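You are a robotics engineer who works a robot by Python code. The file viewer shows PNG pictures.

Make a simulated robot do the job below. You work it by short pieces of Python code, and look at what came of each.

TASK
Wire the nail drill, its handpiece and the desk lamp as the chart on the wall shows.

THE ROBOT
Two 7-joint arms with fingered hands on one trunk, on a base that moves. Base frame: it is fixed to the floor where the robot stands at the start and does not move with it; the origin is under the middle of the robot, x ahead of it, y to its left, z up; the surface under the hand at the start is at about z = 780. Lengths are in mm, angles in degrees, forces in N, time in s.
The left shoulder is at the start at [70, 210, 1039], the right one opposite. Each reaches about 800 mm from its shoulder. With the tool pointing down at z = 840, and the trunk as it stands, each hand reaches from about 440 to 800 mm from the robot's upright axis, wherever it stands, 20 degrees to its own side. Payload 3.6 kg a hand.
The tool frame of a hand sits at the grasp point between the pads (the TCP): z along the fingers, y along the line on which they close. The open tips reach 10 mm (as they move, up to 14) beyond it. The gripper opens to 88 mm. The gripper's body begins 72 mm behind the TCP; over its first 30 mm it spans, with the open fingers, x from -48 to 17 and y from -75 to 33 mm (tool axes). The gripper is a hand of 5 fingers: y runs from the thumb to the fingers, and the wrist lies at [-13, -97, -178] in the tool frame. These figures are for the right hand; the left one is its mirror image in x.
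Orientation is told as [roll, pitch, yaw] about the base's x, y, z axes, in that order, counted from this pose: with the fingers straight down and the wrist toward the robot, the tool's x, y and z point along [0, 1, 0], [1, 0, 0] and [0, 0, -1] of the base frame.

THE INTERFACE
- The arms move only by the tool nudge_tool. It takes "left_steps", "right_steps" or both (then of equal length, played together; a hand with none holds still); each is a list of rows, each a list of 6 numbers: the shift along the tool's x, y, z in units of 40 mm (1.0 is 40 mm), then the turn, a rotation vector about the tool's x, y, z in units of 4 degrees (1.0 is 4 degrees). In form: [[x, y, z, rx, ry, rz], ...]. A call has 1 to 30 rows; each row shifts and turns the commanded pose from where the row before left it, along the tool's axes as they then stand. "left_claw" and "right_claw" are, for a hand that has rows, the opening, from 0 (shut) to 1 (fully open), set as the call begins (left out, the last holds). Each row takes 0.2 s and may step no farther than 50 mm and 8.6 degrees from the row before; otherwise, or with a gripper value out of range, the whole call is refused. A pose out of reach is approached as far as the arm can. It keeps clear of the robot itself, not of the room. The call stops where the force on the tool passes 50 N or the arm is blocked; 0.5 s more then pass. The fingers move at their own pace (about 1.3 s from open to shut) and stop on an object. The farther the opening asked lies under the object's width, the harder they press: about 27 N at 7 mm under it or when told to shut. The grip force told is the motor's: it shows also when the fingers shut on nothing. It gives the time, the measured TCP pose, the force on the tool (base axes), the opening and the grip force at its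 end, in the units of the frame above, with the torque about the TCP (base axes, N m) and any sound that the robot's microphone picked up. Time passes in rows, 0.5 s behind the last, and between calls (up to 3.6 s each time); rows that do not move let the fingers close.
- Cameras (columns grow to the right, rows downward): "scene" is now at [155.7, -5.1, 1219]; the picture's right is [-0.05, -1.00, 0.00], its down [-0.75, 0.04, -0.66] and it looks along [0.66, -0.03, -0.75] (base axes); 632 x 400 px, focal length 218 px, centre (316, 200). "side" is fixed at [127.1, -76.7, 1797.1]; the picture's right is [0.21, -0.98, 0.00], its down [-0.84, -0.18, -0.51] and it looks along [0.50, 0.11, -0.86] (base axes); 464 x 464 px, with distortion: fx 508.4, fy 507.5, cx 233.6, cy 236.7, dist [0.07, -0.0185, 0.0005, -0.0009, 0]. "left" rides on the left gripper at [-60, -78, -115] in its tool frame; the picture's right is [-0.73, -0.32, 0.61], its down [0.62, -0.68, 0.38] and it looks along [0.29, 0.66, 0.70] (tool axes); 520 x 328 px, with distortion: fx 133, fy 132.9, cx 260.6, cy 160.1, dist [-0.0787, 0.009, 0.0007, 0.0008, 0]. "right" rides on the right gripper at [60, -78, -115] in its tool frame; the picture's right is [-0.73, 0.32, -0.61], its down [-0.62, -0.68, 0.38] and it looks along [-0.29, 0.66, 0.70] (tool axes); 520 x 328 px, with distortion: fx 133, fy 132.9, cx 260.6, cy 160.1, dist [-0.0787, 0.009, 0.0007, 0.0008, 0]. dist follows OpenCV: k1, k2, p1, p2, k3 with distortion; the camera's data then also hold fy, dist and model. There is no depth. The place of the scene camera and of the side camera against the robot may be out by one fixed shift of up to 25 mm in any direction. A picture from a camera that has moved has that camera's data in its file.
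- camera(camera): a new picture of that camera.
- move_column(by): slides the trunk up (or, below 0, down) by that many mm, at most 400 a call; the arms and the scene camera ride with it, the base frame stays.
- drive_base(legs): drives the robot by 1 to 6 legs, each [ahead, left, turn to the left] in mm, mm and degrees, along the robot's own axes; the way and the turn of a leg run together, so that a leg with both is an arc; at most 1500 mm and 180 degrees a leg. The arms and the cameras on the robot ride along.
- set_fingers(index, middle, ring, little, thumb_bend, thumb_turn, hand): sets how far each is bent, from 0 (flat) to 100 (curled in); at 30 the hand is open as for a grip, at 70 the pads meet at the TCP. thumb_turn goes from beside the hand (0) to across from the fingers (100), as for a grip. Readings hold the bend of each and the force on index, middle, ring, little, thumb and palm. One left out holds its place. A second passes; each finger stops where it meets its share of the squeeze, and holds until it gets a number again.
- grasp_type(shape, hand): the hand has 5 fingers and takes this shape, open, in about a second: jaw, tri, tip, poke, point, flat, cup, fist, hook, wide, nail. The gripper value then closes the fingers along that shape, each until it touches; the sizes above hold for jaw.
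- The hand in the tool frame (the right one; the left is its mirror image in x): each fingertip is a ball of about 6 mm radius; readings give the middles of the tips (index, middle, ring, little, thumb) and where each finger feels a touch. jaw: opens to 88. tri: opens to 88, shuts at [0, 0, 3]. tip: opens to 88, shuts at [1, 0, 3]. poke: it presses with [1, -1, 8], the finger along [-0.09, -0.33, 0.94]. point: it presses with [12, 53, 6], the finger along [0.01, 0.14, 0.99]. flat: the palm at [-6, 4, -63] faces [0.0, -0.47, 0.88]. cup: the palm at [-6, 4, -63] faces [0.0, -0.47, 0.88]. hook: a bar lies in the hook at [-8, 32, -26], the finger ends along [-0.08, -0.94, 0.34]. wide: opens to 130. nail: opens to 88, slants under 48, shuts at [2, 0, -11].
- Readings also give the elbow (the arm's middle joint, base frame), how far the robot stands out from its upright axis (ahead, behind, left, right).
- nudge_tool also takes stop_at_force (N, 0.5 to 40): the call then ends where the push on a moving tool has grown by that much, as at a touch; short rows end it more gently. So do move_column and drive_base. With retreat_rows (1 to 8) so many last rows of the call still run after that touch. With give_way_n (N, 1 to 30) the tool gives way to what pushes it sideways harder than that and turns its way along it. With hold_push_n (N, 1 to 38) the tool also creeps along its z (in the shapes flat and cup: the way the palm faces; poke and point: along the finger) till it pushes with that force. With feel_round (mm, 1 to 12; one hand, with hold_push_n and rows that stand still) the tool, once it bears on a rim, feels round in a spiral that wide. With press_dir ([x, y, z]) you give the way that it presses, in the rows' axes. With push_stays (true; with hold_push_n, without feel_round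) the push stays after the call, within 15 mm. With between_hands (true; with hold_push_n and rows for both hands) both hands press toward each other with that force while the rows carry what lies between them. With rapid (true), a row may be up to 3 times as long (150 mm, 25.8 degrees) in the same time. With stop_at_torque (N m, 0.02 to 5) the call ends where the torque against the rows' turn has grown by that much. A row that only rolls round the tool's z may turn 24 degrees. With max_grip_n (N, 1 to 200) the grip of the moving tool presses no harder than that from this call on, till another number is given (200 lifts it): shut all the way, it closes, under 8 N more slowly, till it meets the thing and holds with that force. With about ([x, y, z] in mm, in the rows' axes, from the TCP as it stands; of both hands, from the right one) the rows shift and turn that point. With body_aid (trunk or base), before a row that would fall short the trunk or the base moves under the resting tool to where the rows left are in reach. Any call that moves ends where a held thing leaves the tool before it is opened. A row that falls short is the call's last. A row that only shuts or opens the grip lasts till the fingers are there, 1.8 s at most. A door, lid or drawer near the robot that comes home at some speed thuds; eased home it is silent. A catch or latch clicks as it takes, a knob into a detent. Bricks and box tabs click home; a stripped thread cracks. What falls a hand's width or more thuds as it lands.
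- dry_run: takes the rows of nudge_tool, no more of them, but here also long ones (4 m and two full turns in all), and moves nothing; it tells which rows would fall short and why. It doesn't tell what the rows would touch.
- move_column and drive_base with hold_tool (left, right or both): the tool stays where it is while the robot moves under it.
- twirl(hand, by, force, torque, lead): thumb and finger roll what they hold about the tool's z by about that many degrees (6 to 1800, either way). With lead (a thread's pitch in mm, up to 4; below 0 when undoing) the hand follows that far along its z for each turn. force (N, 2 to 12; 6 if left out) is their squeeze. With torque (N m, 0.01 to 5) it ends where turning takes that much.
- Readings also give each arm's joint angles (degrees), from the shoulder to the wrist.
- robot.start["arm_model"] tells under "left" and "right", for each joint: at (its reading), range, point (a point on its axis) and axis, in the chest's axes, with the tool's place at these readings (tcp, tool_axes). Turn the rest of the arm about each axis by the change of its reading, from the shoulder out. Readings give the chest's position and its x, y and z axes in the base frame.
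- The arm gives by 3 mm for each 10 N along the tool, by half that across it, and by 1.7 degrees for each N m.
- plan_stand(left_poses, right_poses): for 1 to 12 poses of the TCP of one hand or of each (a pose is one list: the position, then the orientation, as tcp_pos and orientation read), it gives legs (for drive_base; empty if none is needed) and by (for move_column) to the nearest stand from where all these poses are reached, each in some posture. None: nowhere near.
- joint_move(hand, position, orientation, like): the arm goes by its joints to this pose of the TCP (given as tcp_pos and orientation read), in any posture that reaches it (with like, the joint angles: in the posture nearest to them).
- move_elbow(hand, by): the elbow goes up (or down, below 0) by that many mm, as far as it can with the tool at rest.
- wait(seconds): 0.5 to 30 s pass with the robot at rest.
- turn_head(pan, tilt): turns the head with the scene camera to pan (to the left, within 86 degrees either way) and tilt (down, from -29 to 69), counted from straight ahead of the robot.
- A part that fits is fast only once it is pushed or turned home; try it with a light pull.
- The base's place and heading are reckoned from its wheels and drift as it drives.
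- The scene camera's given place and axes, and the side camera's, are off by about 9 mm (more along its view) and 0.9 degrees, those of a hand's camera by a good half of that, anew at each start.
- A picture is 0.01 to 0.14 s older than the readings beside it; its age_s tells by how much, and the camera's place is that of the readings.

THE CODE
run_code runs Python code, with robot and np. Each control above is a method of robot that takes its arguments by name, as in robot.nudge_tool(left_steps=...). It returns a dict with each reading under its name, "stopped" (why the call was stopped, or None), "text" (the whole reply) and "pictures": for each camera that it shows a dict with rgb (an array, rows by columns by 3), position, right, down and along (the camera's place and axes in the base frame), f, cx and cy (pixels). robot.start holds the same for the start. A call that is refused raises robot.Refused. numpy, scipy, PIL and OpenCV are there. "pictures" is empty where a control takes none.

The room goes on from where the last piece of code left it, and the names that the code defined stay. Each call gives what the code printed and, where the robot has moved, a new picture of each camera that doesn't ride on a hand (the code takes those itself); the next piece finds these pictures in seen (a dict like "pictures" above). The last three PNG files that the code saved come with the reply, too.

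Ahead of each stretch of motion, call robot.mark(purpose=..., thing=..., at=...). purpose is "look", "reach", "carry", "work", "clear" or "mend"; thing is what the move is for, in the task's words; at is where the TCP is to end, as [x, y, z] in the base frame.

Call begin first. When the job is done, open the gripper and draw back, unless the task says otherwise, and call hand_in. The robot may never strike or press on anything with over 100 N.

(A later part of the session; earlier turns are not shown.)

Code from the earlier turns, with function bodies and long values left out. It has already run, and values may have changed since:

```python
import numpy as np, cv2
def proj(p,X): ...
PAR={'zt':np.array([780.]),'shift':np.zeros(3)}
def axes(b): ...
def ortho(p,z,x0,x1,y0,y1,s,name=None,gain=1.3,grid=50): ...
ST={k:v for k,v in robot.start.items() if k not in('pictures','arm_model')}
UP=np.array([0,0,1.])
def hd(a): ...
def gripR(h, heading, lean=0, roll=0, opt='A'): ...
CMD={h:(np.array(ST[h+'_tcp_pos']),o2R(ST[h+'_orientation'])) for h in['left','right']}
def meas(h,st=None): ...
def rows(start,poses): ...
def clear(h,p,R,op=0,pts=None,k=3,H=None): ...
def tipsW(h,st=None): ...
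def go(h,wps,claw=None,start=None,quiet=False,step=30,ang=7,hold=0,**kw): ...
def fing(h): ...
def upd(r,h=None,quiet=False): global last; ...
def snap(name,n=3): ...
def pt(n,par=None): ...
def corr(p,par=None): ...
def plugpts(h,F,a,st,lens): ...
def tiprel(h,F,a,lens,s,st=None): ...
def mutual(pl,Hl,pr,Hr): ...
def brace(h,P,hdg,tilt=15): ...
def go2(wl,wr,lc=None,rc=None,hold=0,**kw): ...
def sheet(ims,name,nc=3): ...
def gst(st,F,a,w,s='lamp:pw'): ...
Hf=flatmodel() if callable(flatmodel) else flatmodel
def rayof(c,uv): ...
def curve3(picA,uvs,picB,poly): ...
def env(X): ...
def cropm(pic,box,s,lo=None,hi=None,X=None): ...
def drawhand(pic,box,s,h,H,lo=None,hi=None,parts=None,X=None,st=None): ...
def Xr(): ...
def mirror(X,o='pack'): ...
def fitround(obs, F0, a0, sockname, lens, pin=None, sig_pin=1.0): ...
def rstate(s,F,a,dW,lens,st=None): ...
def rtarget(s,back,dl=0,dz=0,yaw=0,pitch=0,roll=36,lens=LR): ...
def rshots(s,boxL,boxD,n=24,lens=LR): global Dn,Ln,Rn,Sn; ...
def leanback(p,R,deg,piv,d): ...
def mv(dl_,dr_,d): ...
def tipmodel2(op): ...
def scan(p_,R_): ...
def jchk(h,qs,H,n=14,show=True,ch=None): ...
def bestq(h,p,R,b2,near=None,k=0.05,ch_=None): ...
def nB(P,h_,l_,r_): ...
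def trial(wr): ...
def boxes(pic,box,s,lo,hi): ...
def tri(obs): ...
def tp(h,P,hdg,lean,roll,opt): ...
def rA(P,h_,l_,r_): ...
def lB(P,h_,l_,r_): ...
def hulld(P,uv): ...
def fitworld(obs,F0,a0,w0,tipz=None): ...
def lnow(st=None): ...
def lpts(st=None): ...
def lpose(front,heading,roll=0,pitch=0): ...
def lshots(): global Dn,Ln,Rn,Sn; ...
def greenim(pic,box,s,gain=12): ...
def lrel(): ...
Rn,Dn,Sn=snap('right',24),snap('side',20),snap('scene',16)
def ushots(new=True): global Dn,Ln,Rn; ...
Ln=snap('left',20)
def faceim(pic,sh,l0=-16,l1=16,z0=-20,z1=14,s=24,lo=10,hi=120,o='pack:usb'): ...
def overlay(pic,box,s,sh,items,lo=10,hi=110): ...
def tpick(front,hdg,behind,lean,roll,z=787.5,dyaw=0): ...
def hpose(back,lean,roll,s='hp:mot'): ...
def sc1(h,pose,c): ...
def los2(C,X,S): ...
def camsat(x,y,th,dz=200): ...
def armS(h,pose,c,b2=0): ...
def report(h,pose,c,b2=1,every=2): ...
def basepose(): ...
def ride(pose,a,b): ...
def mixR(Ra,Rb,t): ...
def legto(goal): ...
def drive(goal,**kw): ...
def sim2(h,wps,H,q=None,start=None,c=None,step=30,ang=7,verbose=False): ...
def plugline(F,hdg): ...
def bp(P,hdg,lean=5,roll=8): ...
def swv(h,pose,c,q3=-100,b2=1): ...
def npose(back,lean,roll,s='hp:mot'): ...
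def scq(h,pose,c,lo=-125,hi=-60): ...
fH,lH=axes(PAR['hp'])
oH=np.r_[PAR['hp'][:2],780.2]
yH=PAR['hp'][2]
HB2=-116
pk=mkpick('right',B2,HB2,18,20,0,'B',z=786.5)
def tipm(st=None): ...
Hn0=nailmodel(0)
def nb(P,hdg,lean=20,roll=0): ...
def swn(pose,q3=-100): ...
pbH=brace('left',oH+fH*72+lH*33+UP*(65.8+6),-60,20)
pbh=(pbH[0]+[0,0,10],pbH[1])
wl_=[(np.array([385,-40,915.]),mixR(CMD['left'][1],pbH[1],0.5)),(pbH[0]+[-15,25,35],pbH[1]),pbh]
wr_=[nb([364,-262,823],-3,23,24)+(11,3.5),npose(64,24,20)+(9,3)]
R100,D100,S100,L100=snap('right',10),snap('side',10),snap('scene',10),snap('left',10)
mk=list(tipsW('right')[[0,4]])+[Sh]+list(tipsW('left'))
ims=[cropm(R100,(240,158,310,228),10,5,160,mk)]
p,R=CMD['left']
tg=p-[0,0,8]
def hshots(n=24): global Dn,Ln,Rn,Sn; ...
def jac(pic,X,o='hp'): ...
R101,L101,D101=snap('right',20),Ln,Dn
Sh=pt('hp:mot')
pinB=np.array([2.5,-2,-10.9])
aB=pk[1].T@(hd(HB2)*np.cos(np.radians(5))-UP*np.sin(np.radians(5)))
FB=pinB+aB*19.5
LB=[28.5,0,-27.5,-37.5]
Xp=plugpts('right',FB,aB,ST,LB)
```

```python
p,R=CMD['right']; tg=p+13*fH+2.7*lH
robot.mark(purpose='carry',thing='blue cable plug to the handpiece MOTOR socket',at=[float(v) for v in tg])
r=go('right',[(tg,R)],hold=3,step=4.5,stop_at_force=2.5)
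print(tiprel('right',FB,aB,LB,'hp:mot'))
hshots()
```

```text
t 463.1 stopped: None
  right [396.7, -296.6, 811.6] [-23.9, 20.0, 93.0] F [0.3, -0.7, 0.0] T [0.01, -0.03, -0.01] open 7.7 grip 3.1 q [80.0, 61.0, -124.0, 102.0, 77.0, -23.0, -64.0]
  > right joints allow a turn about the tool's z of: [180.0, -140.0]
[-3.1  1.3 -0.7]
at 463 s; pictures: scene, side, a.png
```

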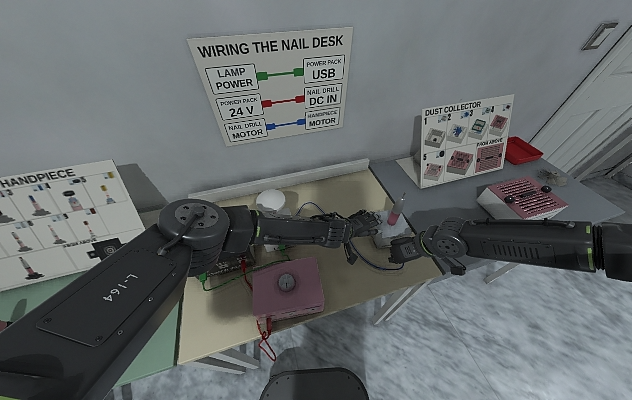

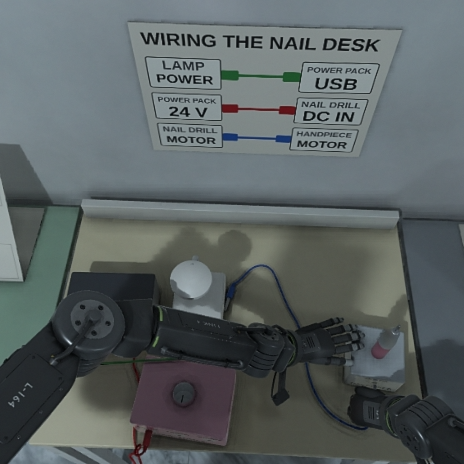

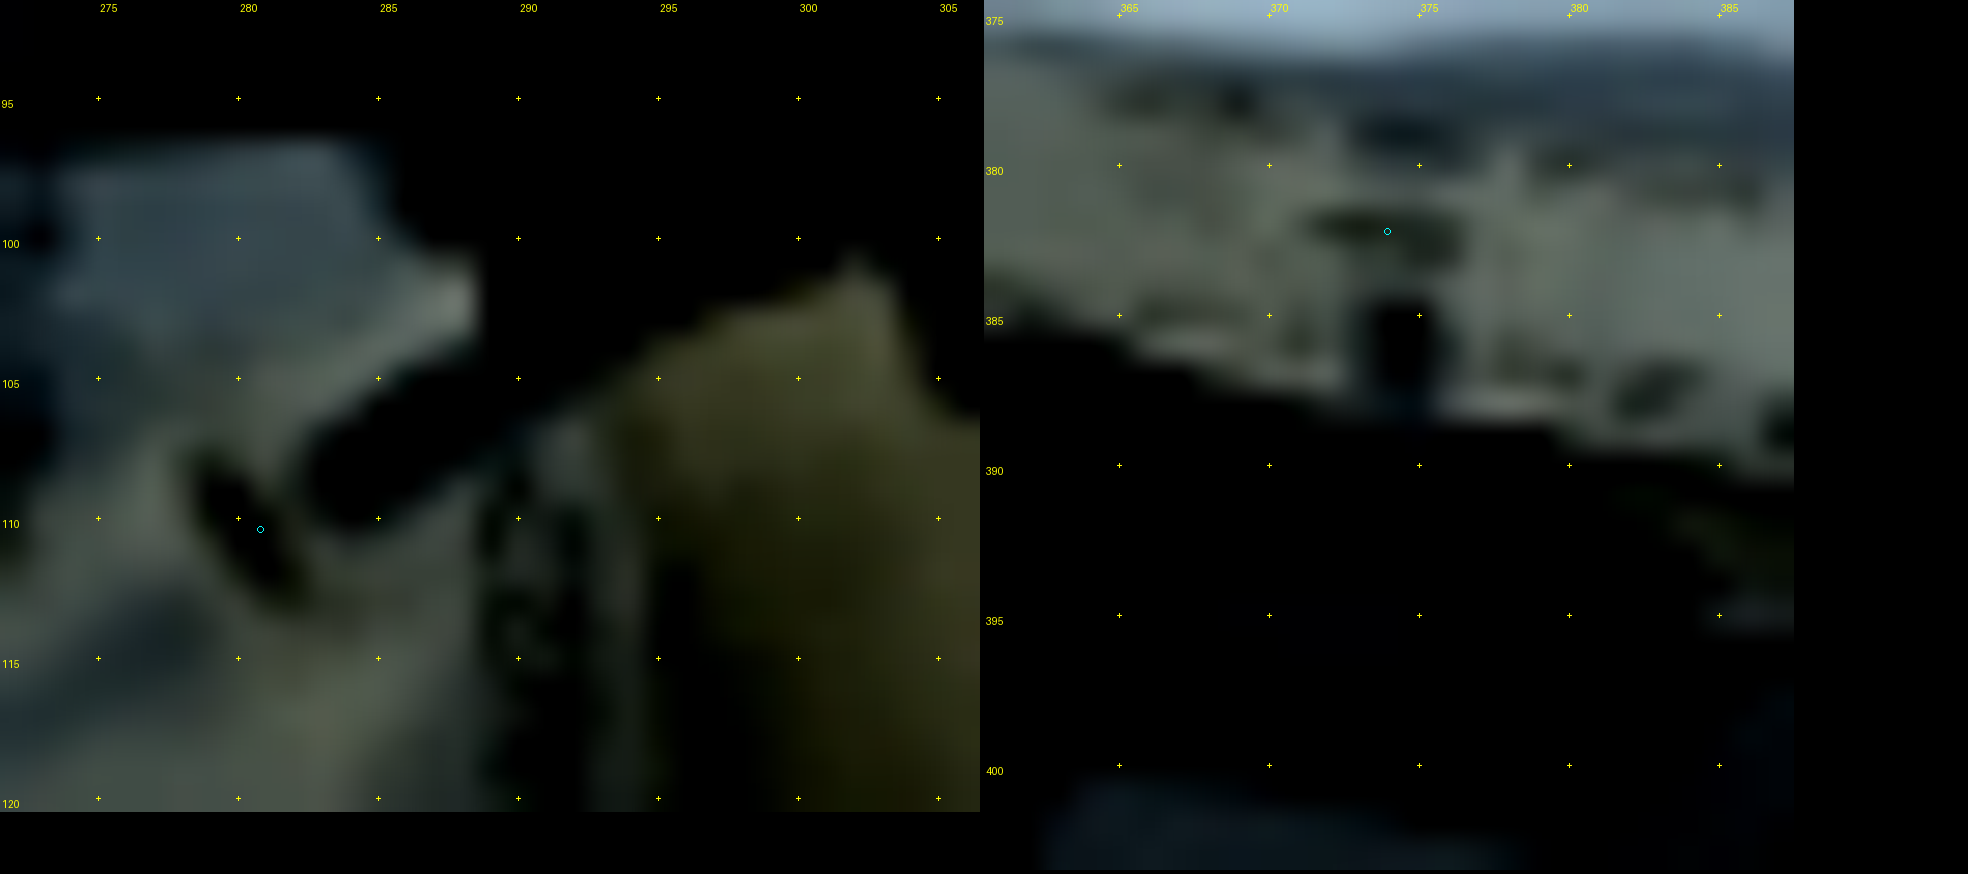

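```python
p,R=CMD['right']; p1=p+1.0*fH+1.1*lH+1.4*UP; tg=p1+15*fH
robot.mark(purpose='work',thing='blue cable plug into the handpiece MOTOR socket',at=[float(v) for v in tg])
r=go('right',[(p1,R),(tg,R)],hold=2,step=2.2,stop_at_force=1.8)
print(tiprel('right',FB,aB,LB,'hp:mot')); fing('right')
def hshots(n=20):
    global Rn,Ln,Dn,Sn
    Rn,Ln,Dn=snap('right',8),snap('left',n),snap('side',n)
    u=proj(corr(Ln),[Sh])[0].astype(int)
    sheet([cropm(Ln,(u[0]-14,u[1]-20,u[0]+24,u[1]+12),25,20,150,[Sh]),cropm(Dn,(361,372,387,398),30,30,160,[Sh]),cropm(Rn,(246,160,282,202),16,15,140,plugpts('right',FB,aB,ST,LB))],'a.png',2)
hshots()
```

```text
t 465.3 stopped: stopped in row 8 (right hand): the force on the tool changed by as much as was asked; the commanded pose now lies on the row's line, as far along as the tool got
  right [409.6, -296.2, 813.1] [-23.9, 20.0, 93.0] F [0.7, 0.0, 0.2] T [-0.02, -0.01, 0.0] open 8.0 grip 2.6 q [80.0, 60.0, -123.0, 100.0, 81.0, -24.0, -67.0]
  > right joints allow a turn about the tool's z of: [170.0, -140.0]
  > stopped in row 8 (right hand): the force on the tool changed by as much as was asked; the commanded pose now lies on the row's line, as far along as the tool got
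[9.8 1.  0.8]
  tips [[3.1, 9.1, -10.7], [1.8, -13.0, -10.6]] ff [2.5, 0.0, 0.1, 0.0, 2.8, 0.1] touch [[3.1, 5.1, -10.1], None, None, None, [2.2, -7.3, -11.0]]
at 465 s; pictures: scene, side, a.png
```

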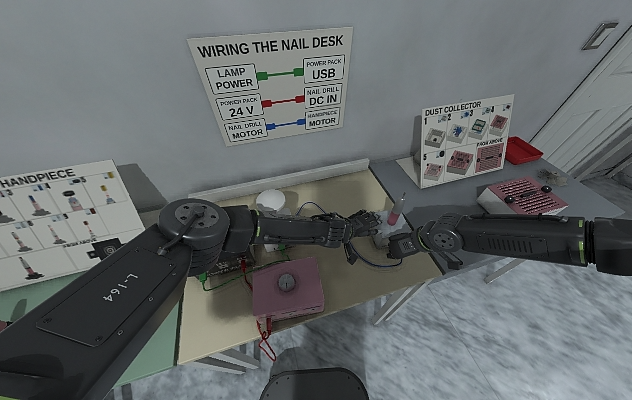

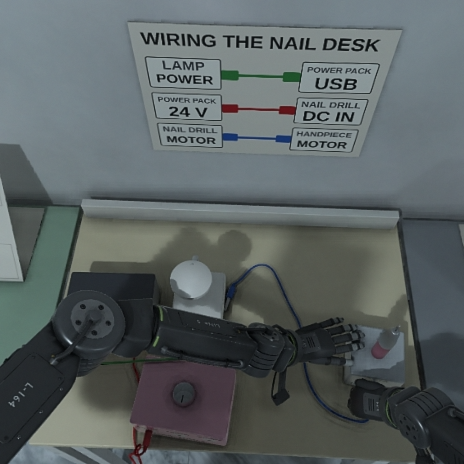

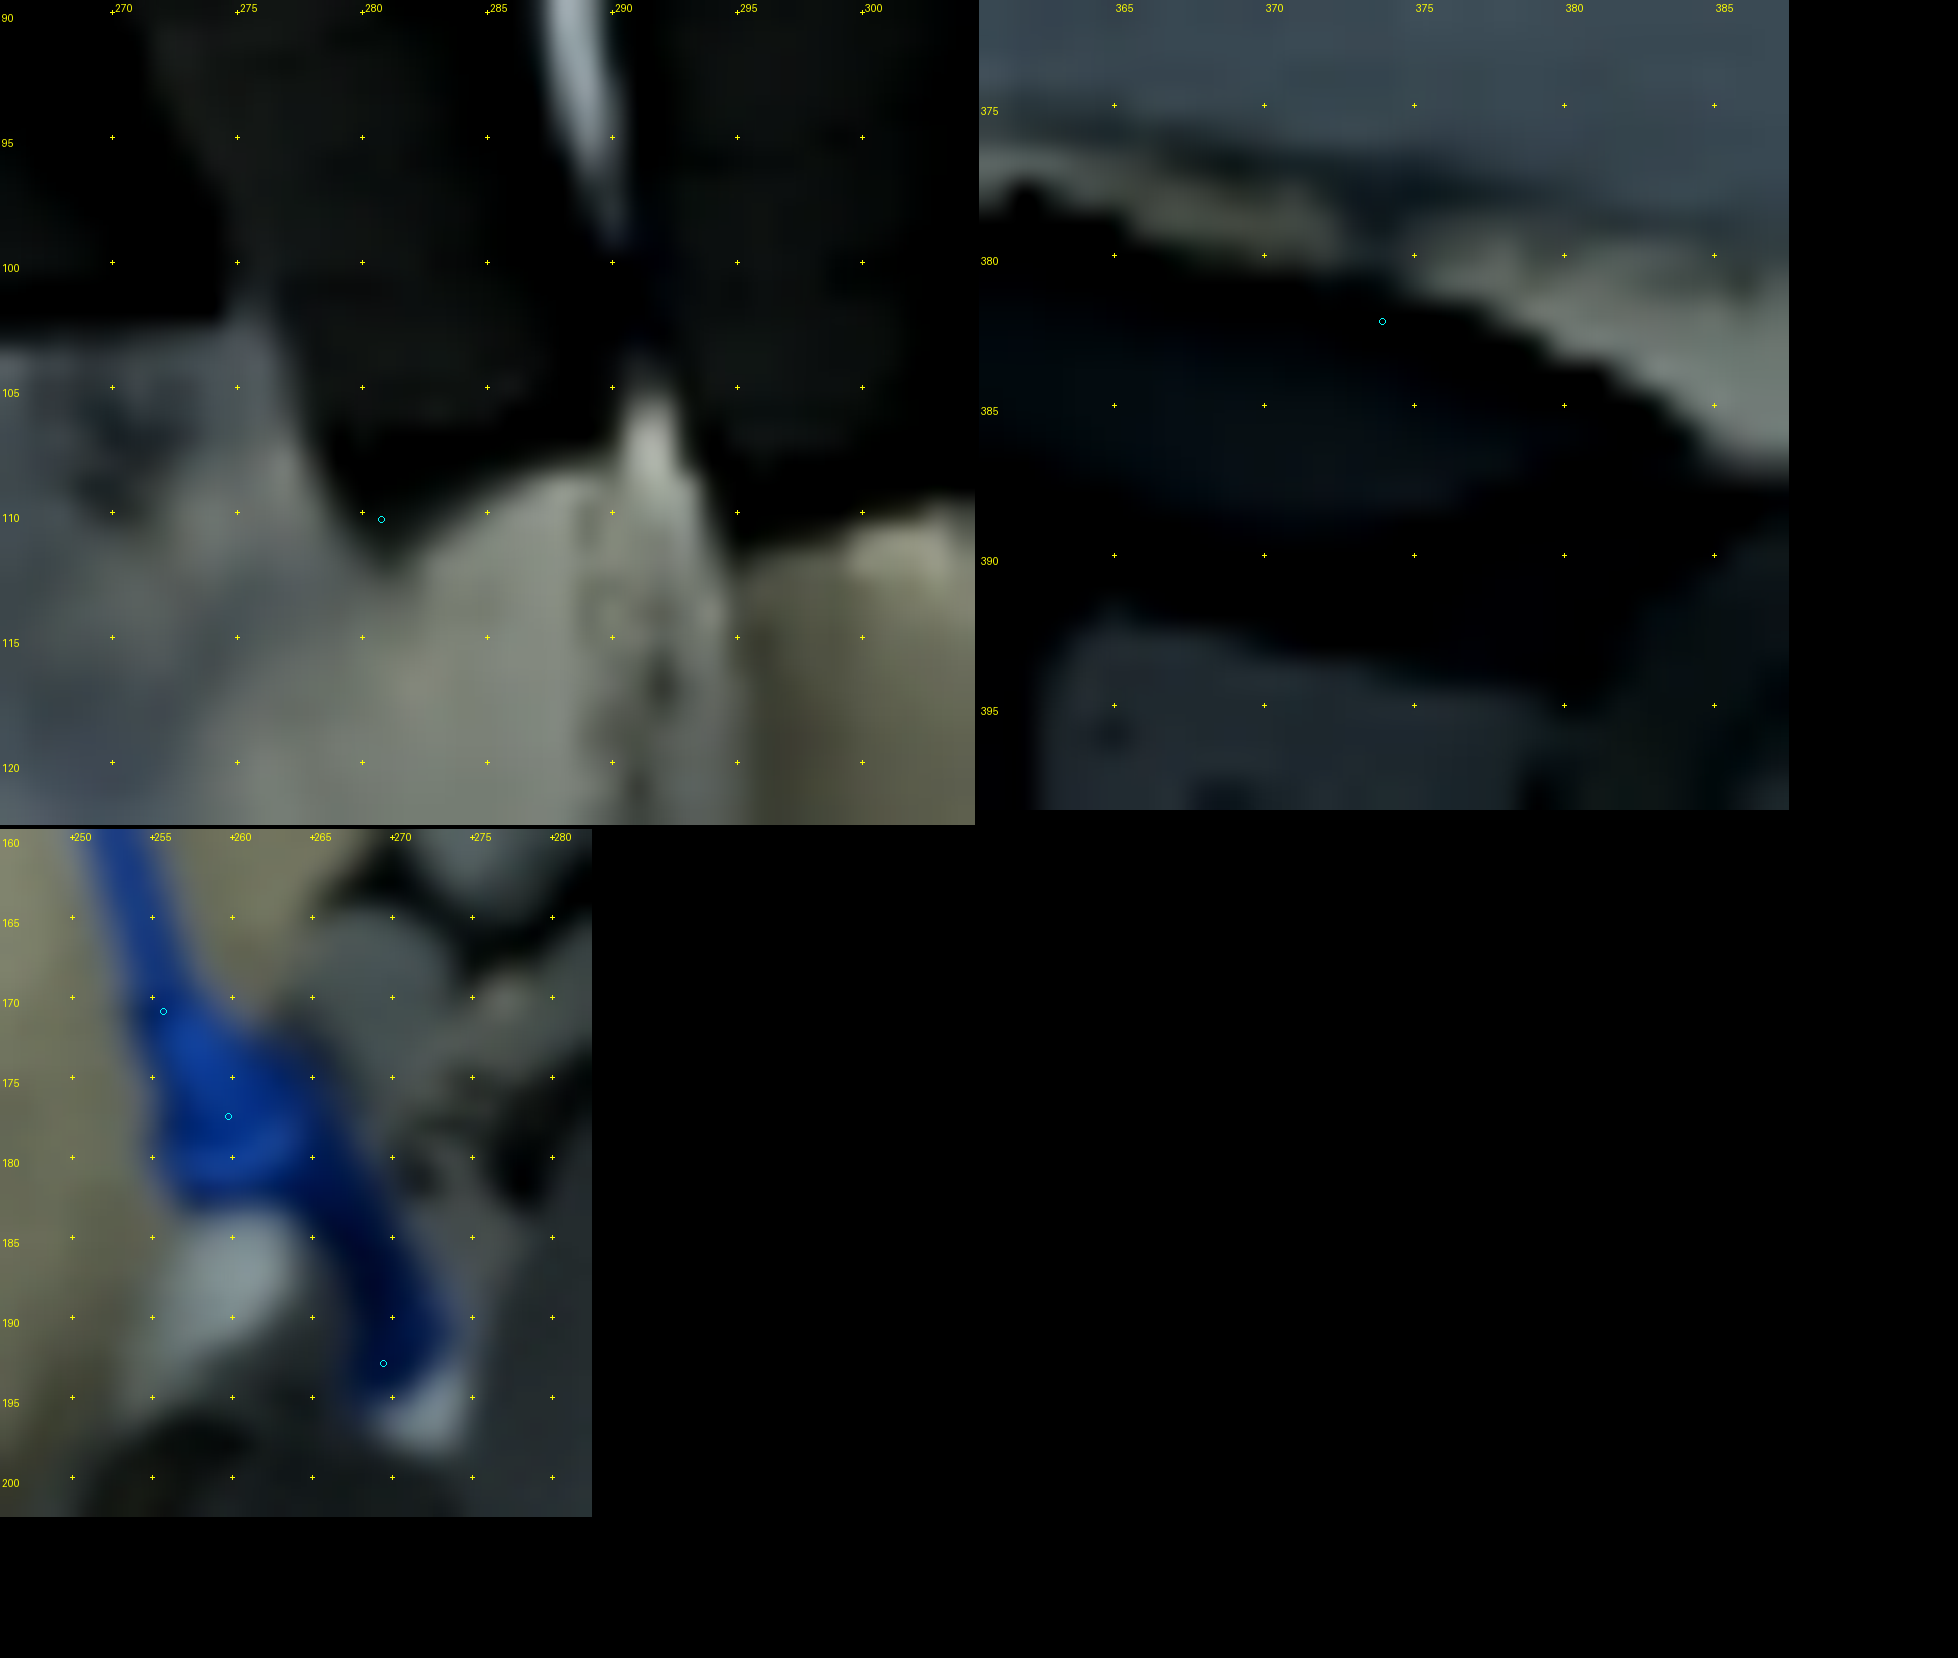

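```python
def leanpath(h,l0,r0,l1,r1,adv,hdg,pin,n=5,opt='B'):
    p,R=CMD[h]; pm,Rm=meas(h); piv=p+R@pin; out=[]
    for t in np.arange(1,n+1)/n:
        dR=gripR(h,hdg,l0+(l1-l0)*t,r0+(r1-r0)*t,opt)@gripR(h,hdg,l0,r0,opt).T; R2=dR@R; out.append((piv+hd(hdg)*adv*t-R2@pin,R2))
    return out
ps=leanpath('right',24,20,45,26,4,yH,pinB,n=6)
fin=(ps[-1][0]+fH*16,ps[-1][1]); print(clear('right',*fin,H=Hn0),mutual(meas('left'),Hf,fin,Hn0))
robot.mark(purpose='work',thing='blue cable plug into the handpiece MOTOR socket',at=[float(v) for v in fin[0]])
r=upd(robot.nudge_tool(right_steps=rows(CMD['right'],ps+[ps[-1]]),right_claw=0.0,max_grip_n=8,stop_at_force=6),'right')
CMD['right']=ps[-1] if not r['stopped'] else meas('right')
fing('right')
def pinrel(s='hp:mot',h='right',pin=None):
    f,l=axes(PAR[s.split(':')[0]]); X=tipsW(h)[[0,4]].mean(0)-pt(s); F=np.array(ST[h+'_contact_force']); return 'pinch',np.round([X@f,X@l,X[2]],1),'F',np.round([F@f,F@l,F[2]],1)
print(pinrel()); hshots()
```

```text
[(9, 'hp', 'little'), (46, 'piece', 'little'), (206, 'drill', 'palm')] (22, 'thumb', 'little')
t 467.4 stopped: None
  right [414.8, -294.8, 817.8] [-45.1, 25.9, 93.2] F [-3.0, -0.7, -1.3] T [-0.01, 0.01, -0.01] open 8.2 grip 6.4 q [62.0, 67.0, -107.0, 106.0, 29.0, -18.0, -43.0]
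  > right joints allow a turn about the tool's z of: [120.0, -120.0]
  tips [[3.1, 7.8, -11.0], [1.8, -13.0, -10.6]] ff [5.1, 0.0, 0.0, 0.0, 4.5, 0.0] touch [[0.6, 4.3, -7.8], None, None, None, [1.8, -9.6, -10.3]]
('pinch', array([-35.6,   1.5,   3.7]), 'F', array([-3. , -0.5, -1.3]))
at 467 s; pictures: scene, side, a.png
```

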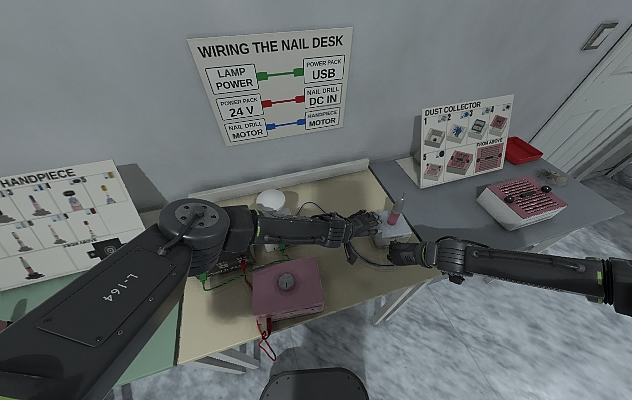

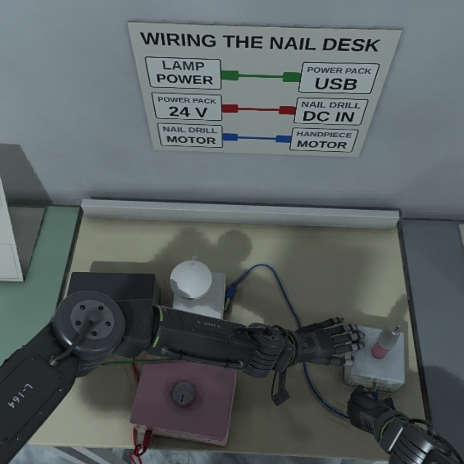

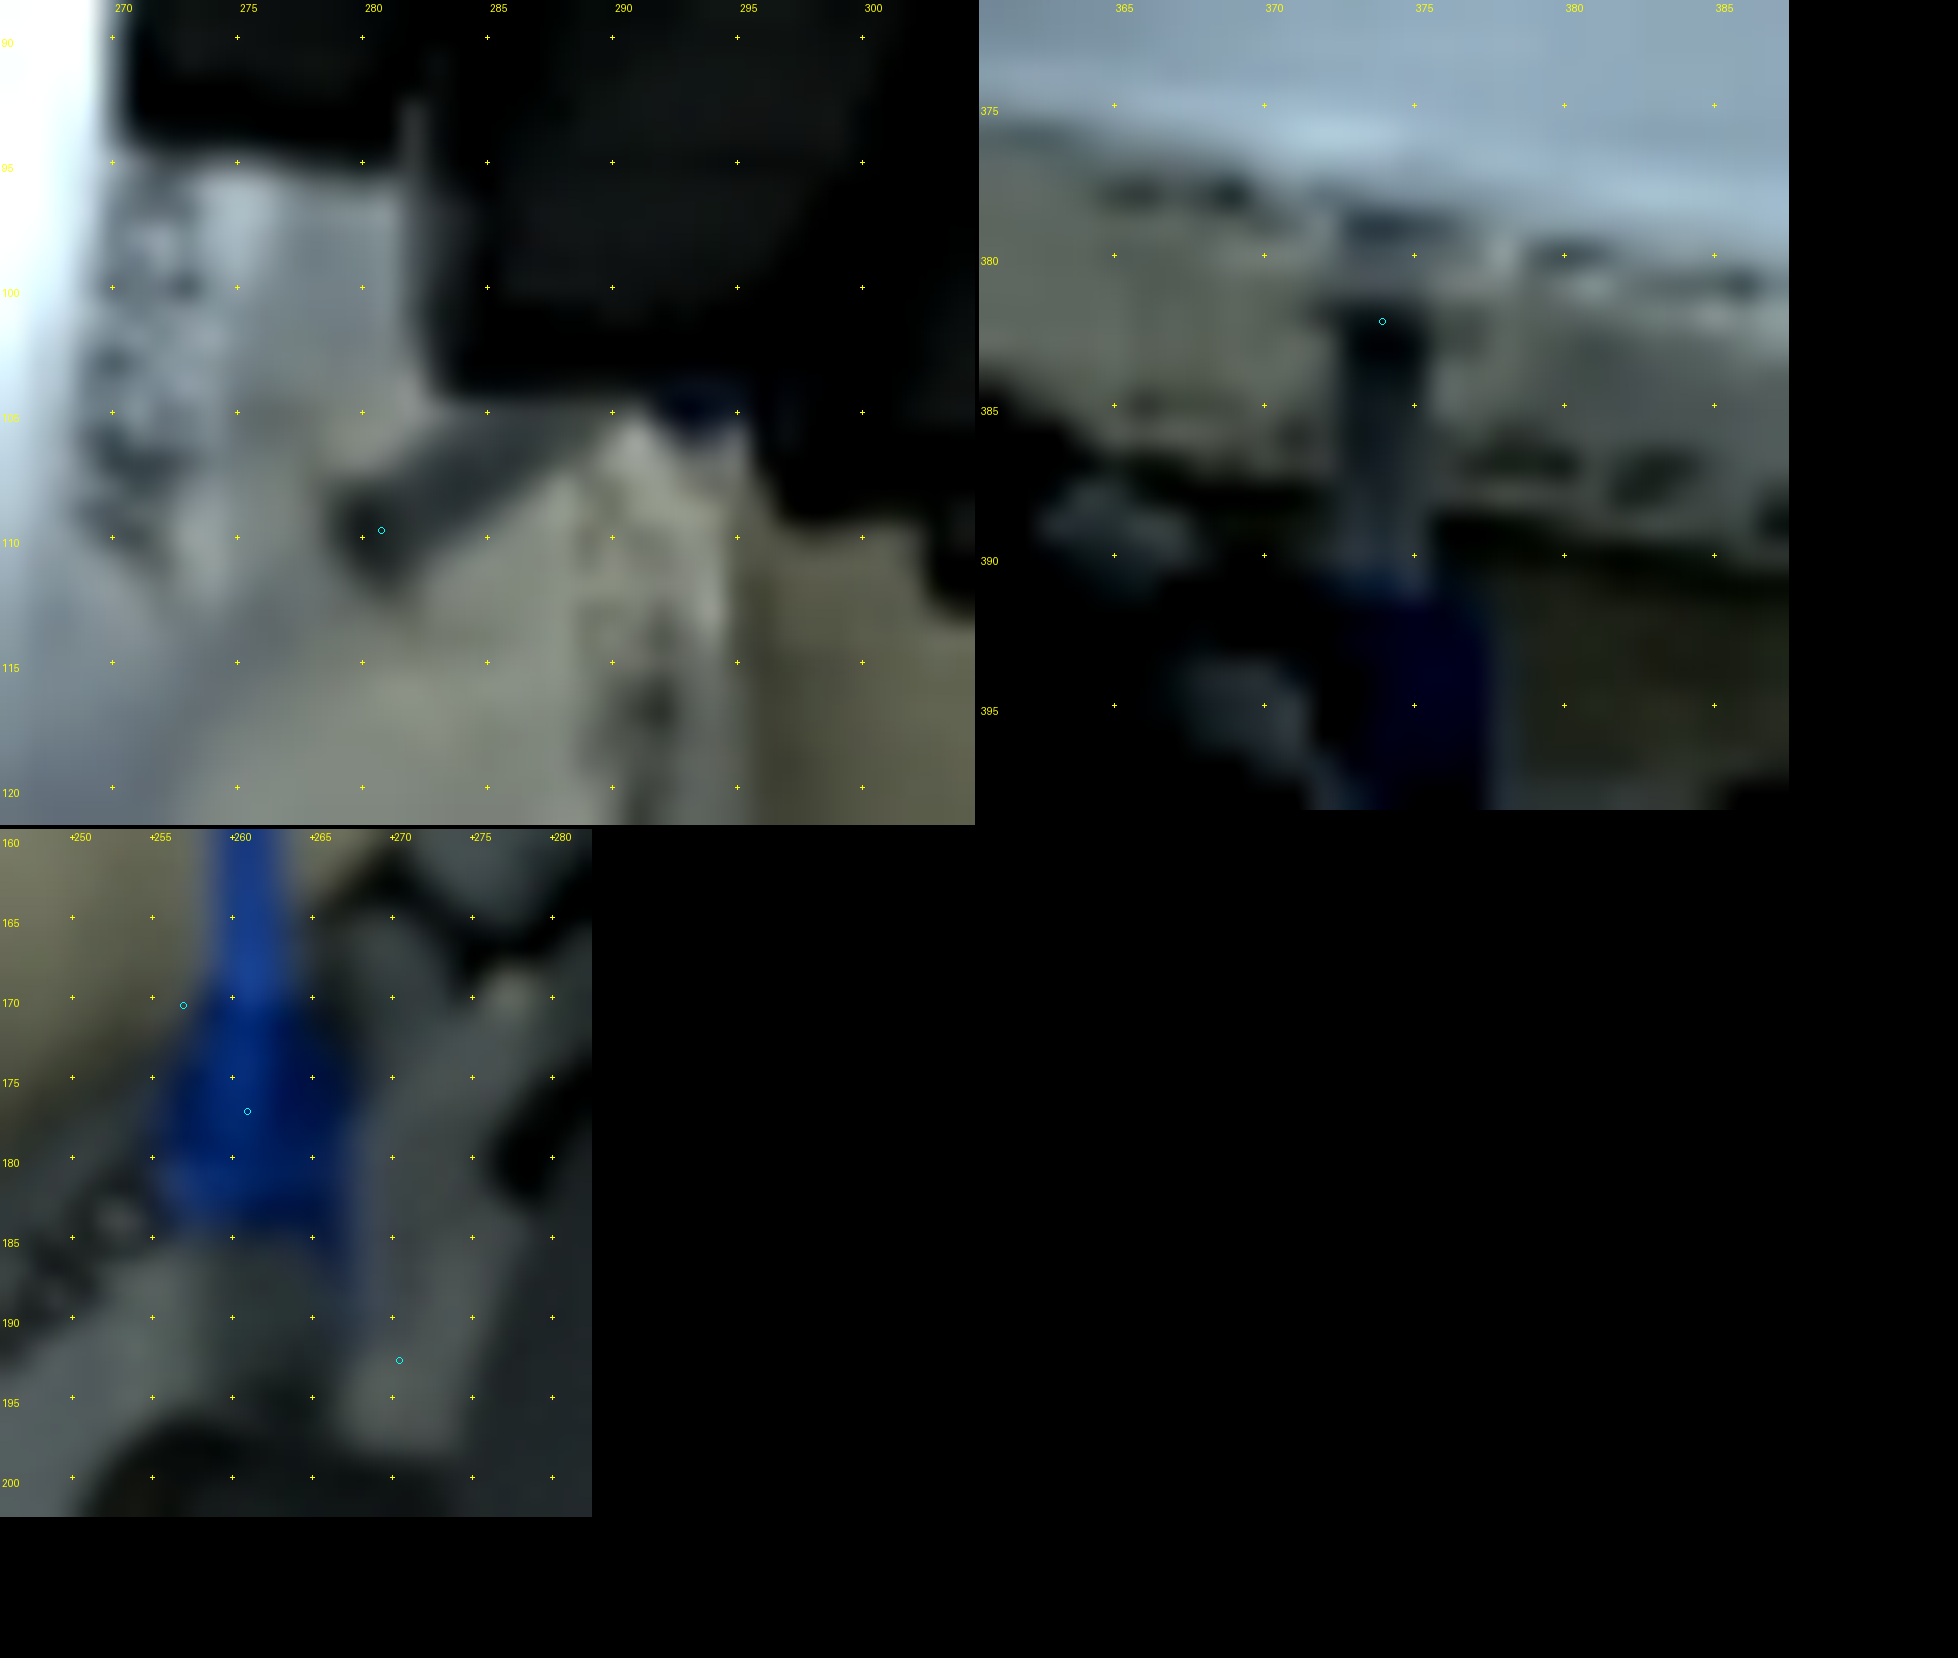

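```python
p,R=CMD['right']; p1=p-0.8*UP; tg=p1+22*fH
robot.mark(purpose='work',thing='blue cable plug into the handpiece MOTOR socket',at=[float(v) for v in tg])
ps=[(p1,R)]*2+[(p1+fH*22*k/8,R) for k in range(1,9)]+[(tg,R)]*4
r=upd(robot.nudge_tool(right_steps=rows(CMD['right'],ps),right_claw=0.0,max_grip_n=22,stop_at_force=17),'right')
CMD['right']=ps[-1] if not r['stopped'] else meas('right')
fing('right'); print(pinrel(),ST['left_contact_force']); hshots()
```

```text
t 470.9 stopped: None
  right [434.1, -293.7, 816.4] [-45.1, 26.2, 93.2] F [-9.6, -2.1, 1.3] T [0.02, -0.01, 0.04] open 7.7 grip 21.8 q [65.0, 64.0, -109.0, 103.0, 34.0, -17.0, -45.0]
  > right joints allow a turn about the tool's z of: [120.0, -120.0]
  tips [[3.1, 7.2, -12.2], [4.7, -11.7, -11.9]] ff [18.9, 0.0, 0.0, 0.0, 21.9, 0.0] touch [[2.3, 3.9, -9.9], None, None, None, [3.9, -9.0, -10.0]]
('pinch', array([-18.2,   1.8,   2. ]), 'F', array([-9.7, -1.6,  1.3])) [-0.8, 0.0, 20.7]
at 471 s; pictures: scene, side, a.png
```

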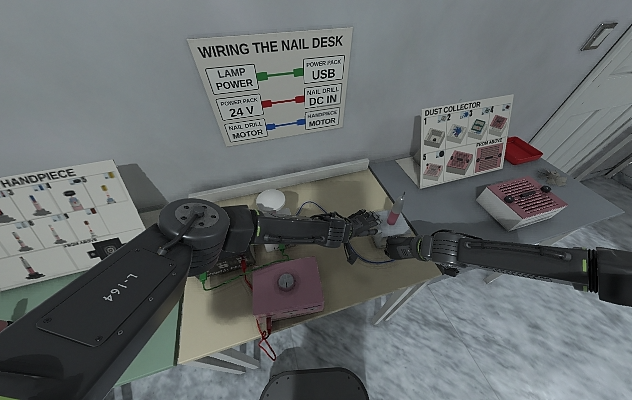

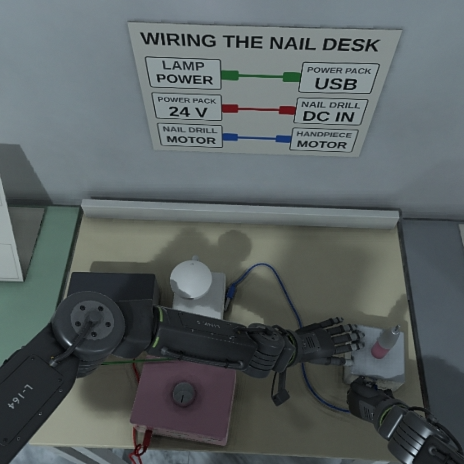

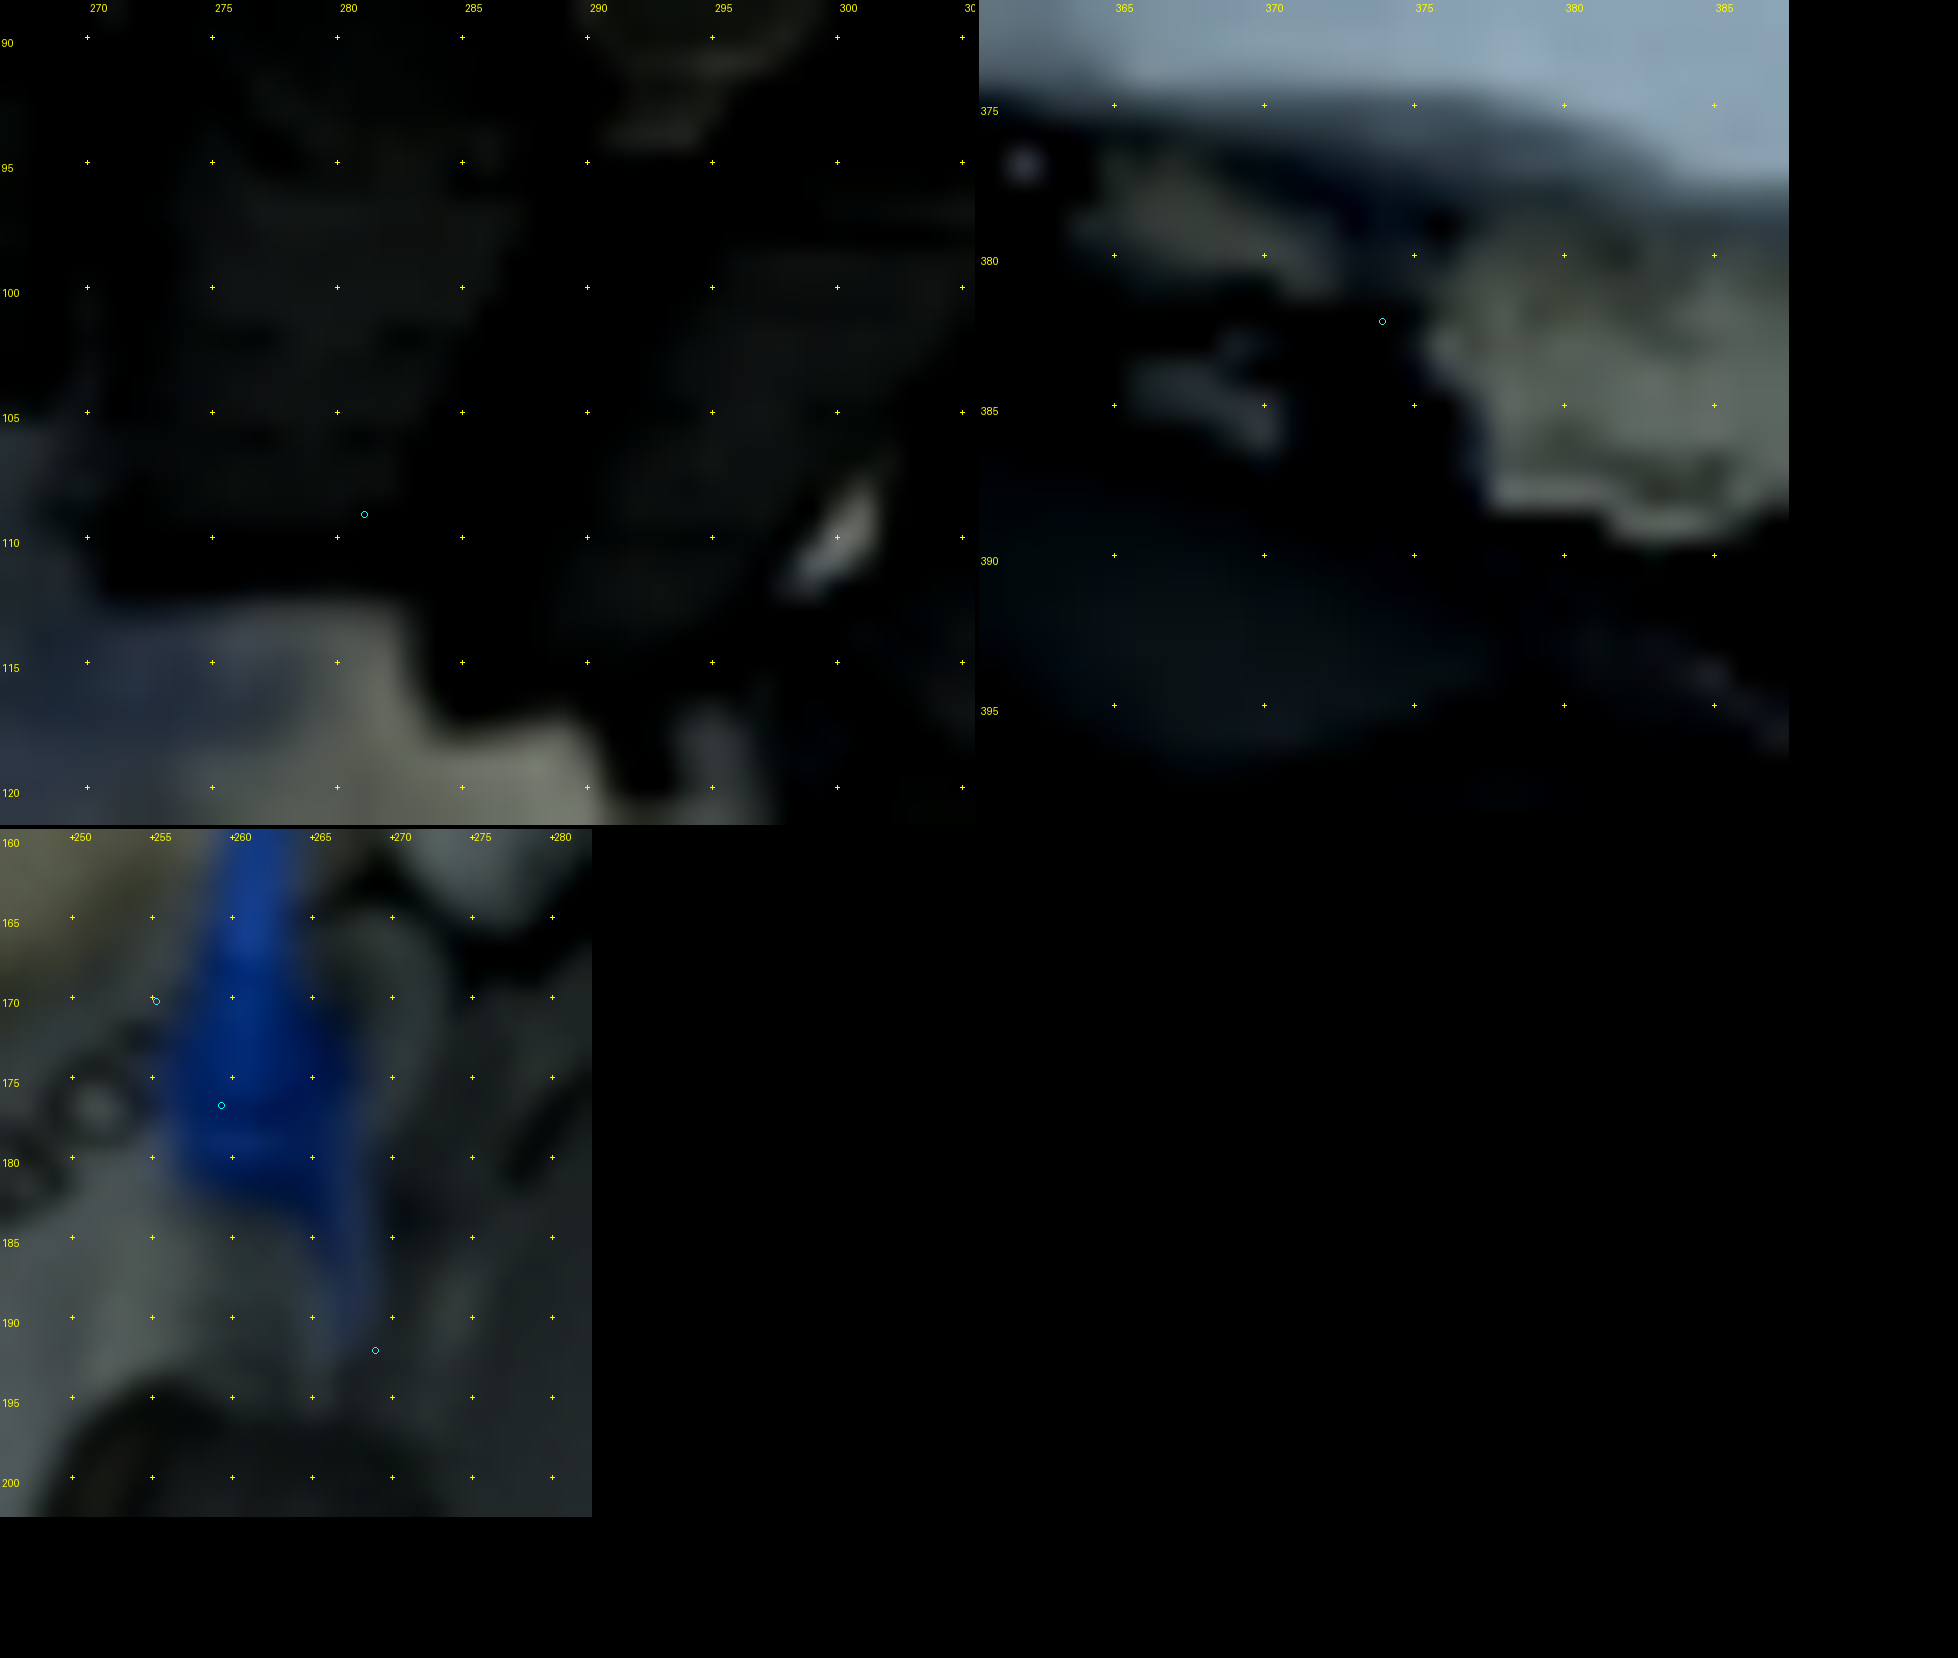

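```python
p,R=CMD['right']; tg=p+8*fH-0.4*lH+0.3*UP
robot.mark(purpose='work',thing='blue cable plug into the handpiece MOTOR socket',at=[float(v) for v in tg])
r=go('right',[(tg,R)],hold=6,step=1.7,stop_at_force=12)
fing('right'); print(pinrel(),ST['left_contact_force']); hshots()
```

```text
t 473.8 stopped: None
  right [438.9, -294.4, 817.0] [-45.1, 26.0, 93.1] F [-14.7, -0.5, 2.4] T [0.03, -0.07, 0.01] open 7.2 grip 22.1 q [66.0, 63.0, -110.0, 101.0, 35.0, -16.0, -46.0]
  > right joints allow a turn about the tool's z of: [120.0, -120.0]
  > heard: snap
  tips [[4.2, 8.4, -11.6], [3.7, -11.4, -11.7]] ff [20.8, 0.1, 0.0, 0.1, 23.1, 0.0] touch [[2.1, 4.4, -9.1], None, None, None, [3.4, -7.1, -9.2]]
('pinch', array([-13.2,   1.4,   2. ]), 'F', array([-14.7,   0.3,   2.4])) [1.1, -1.8, 18.8]
at 474 s; pictures: scene, side, a.png
```

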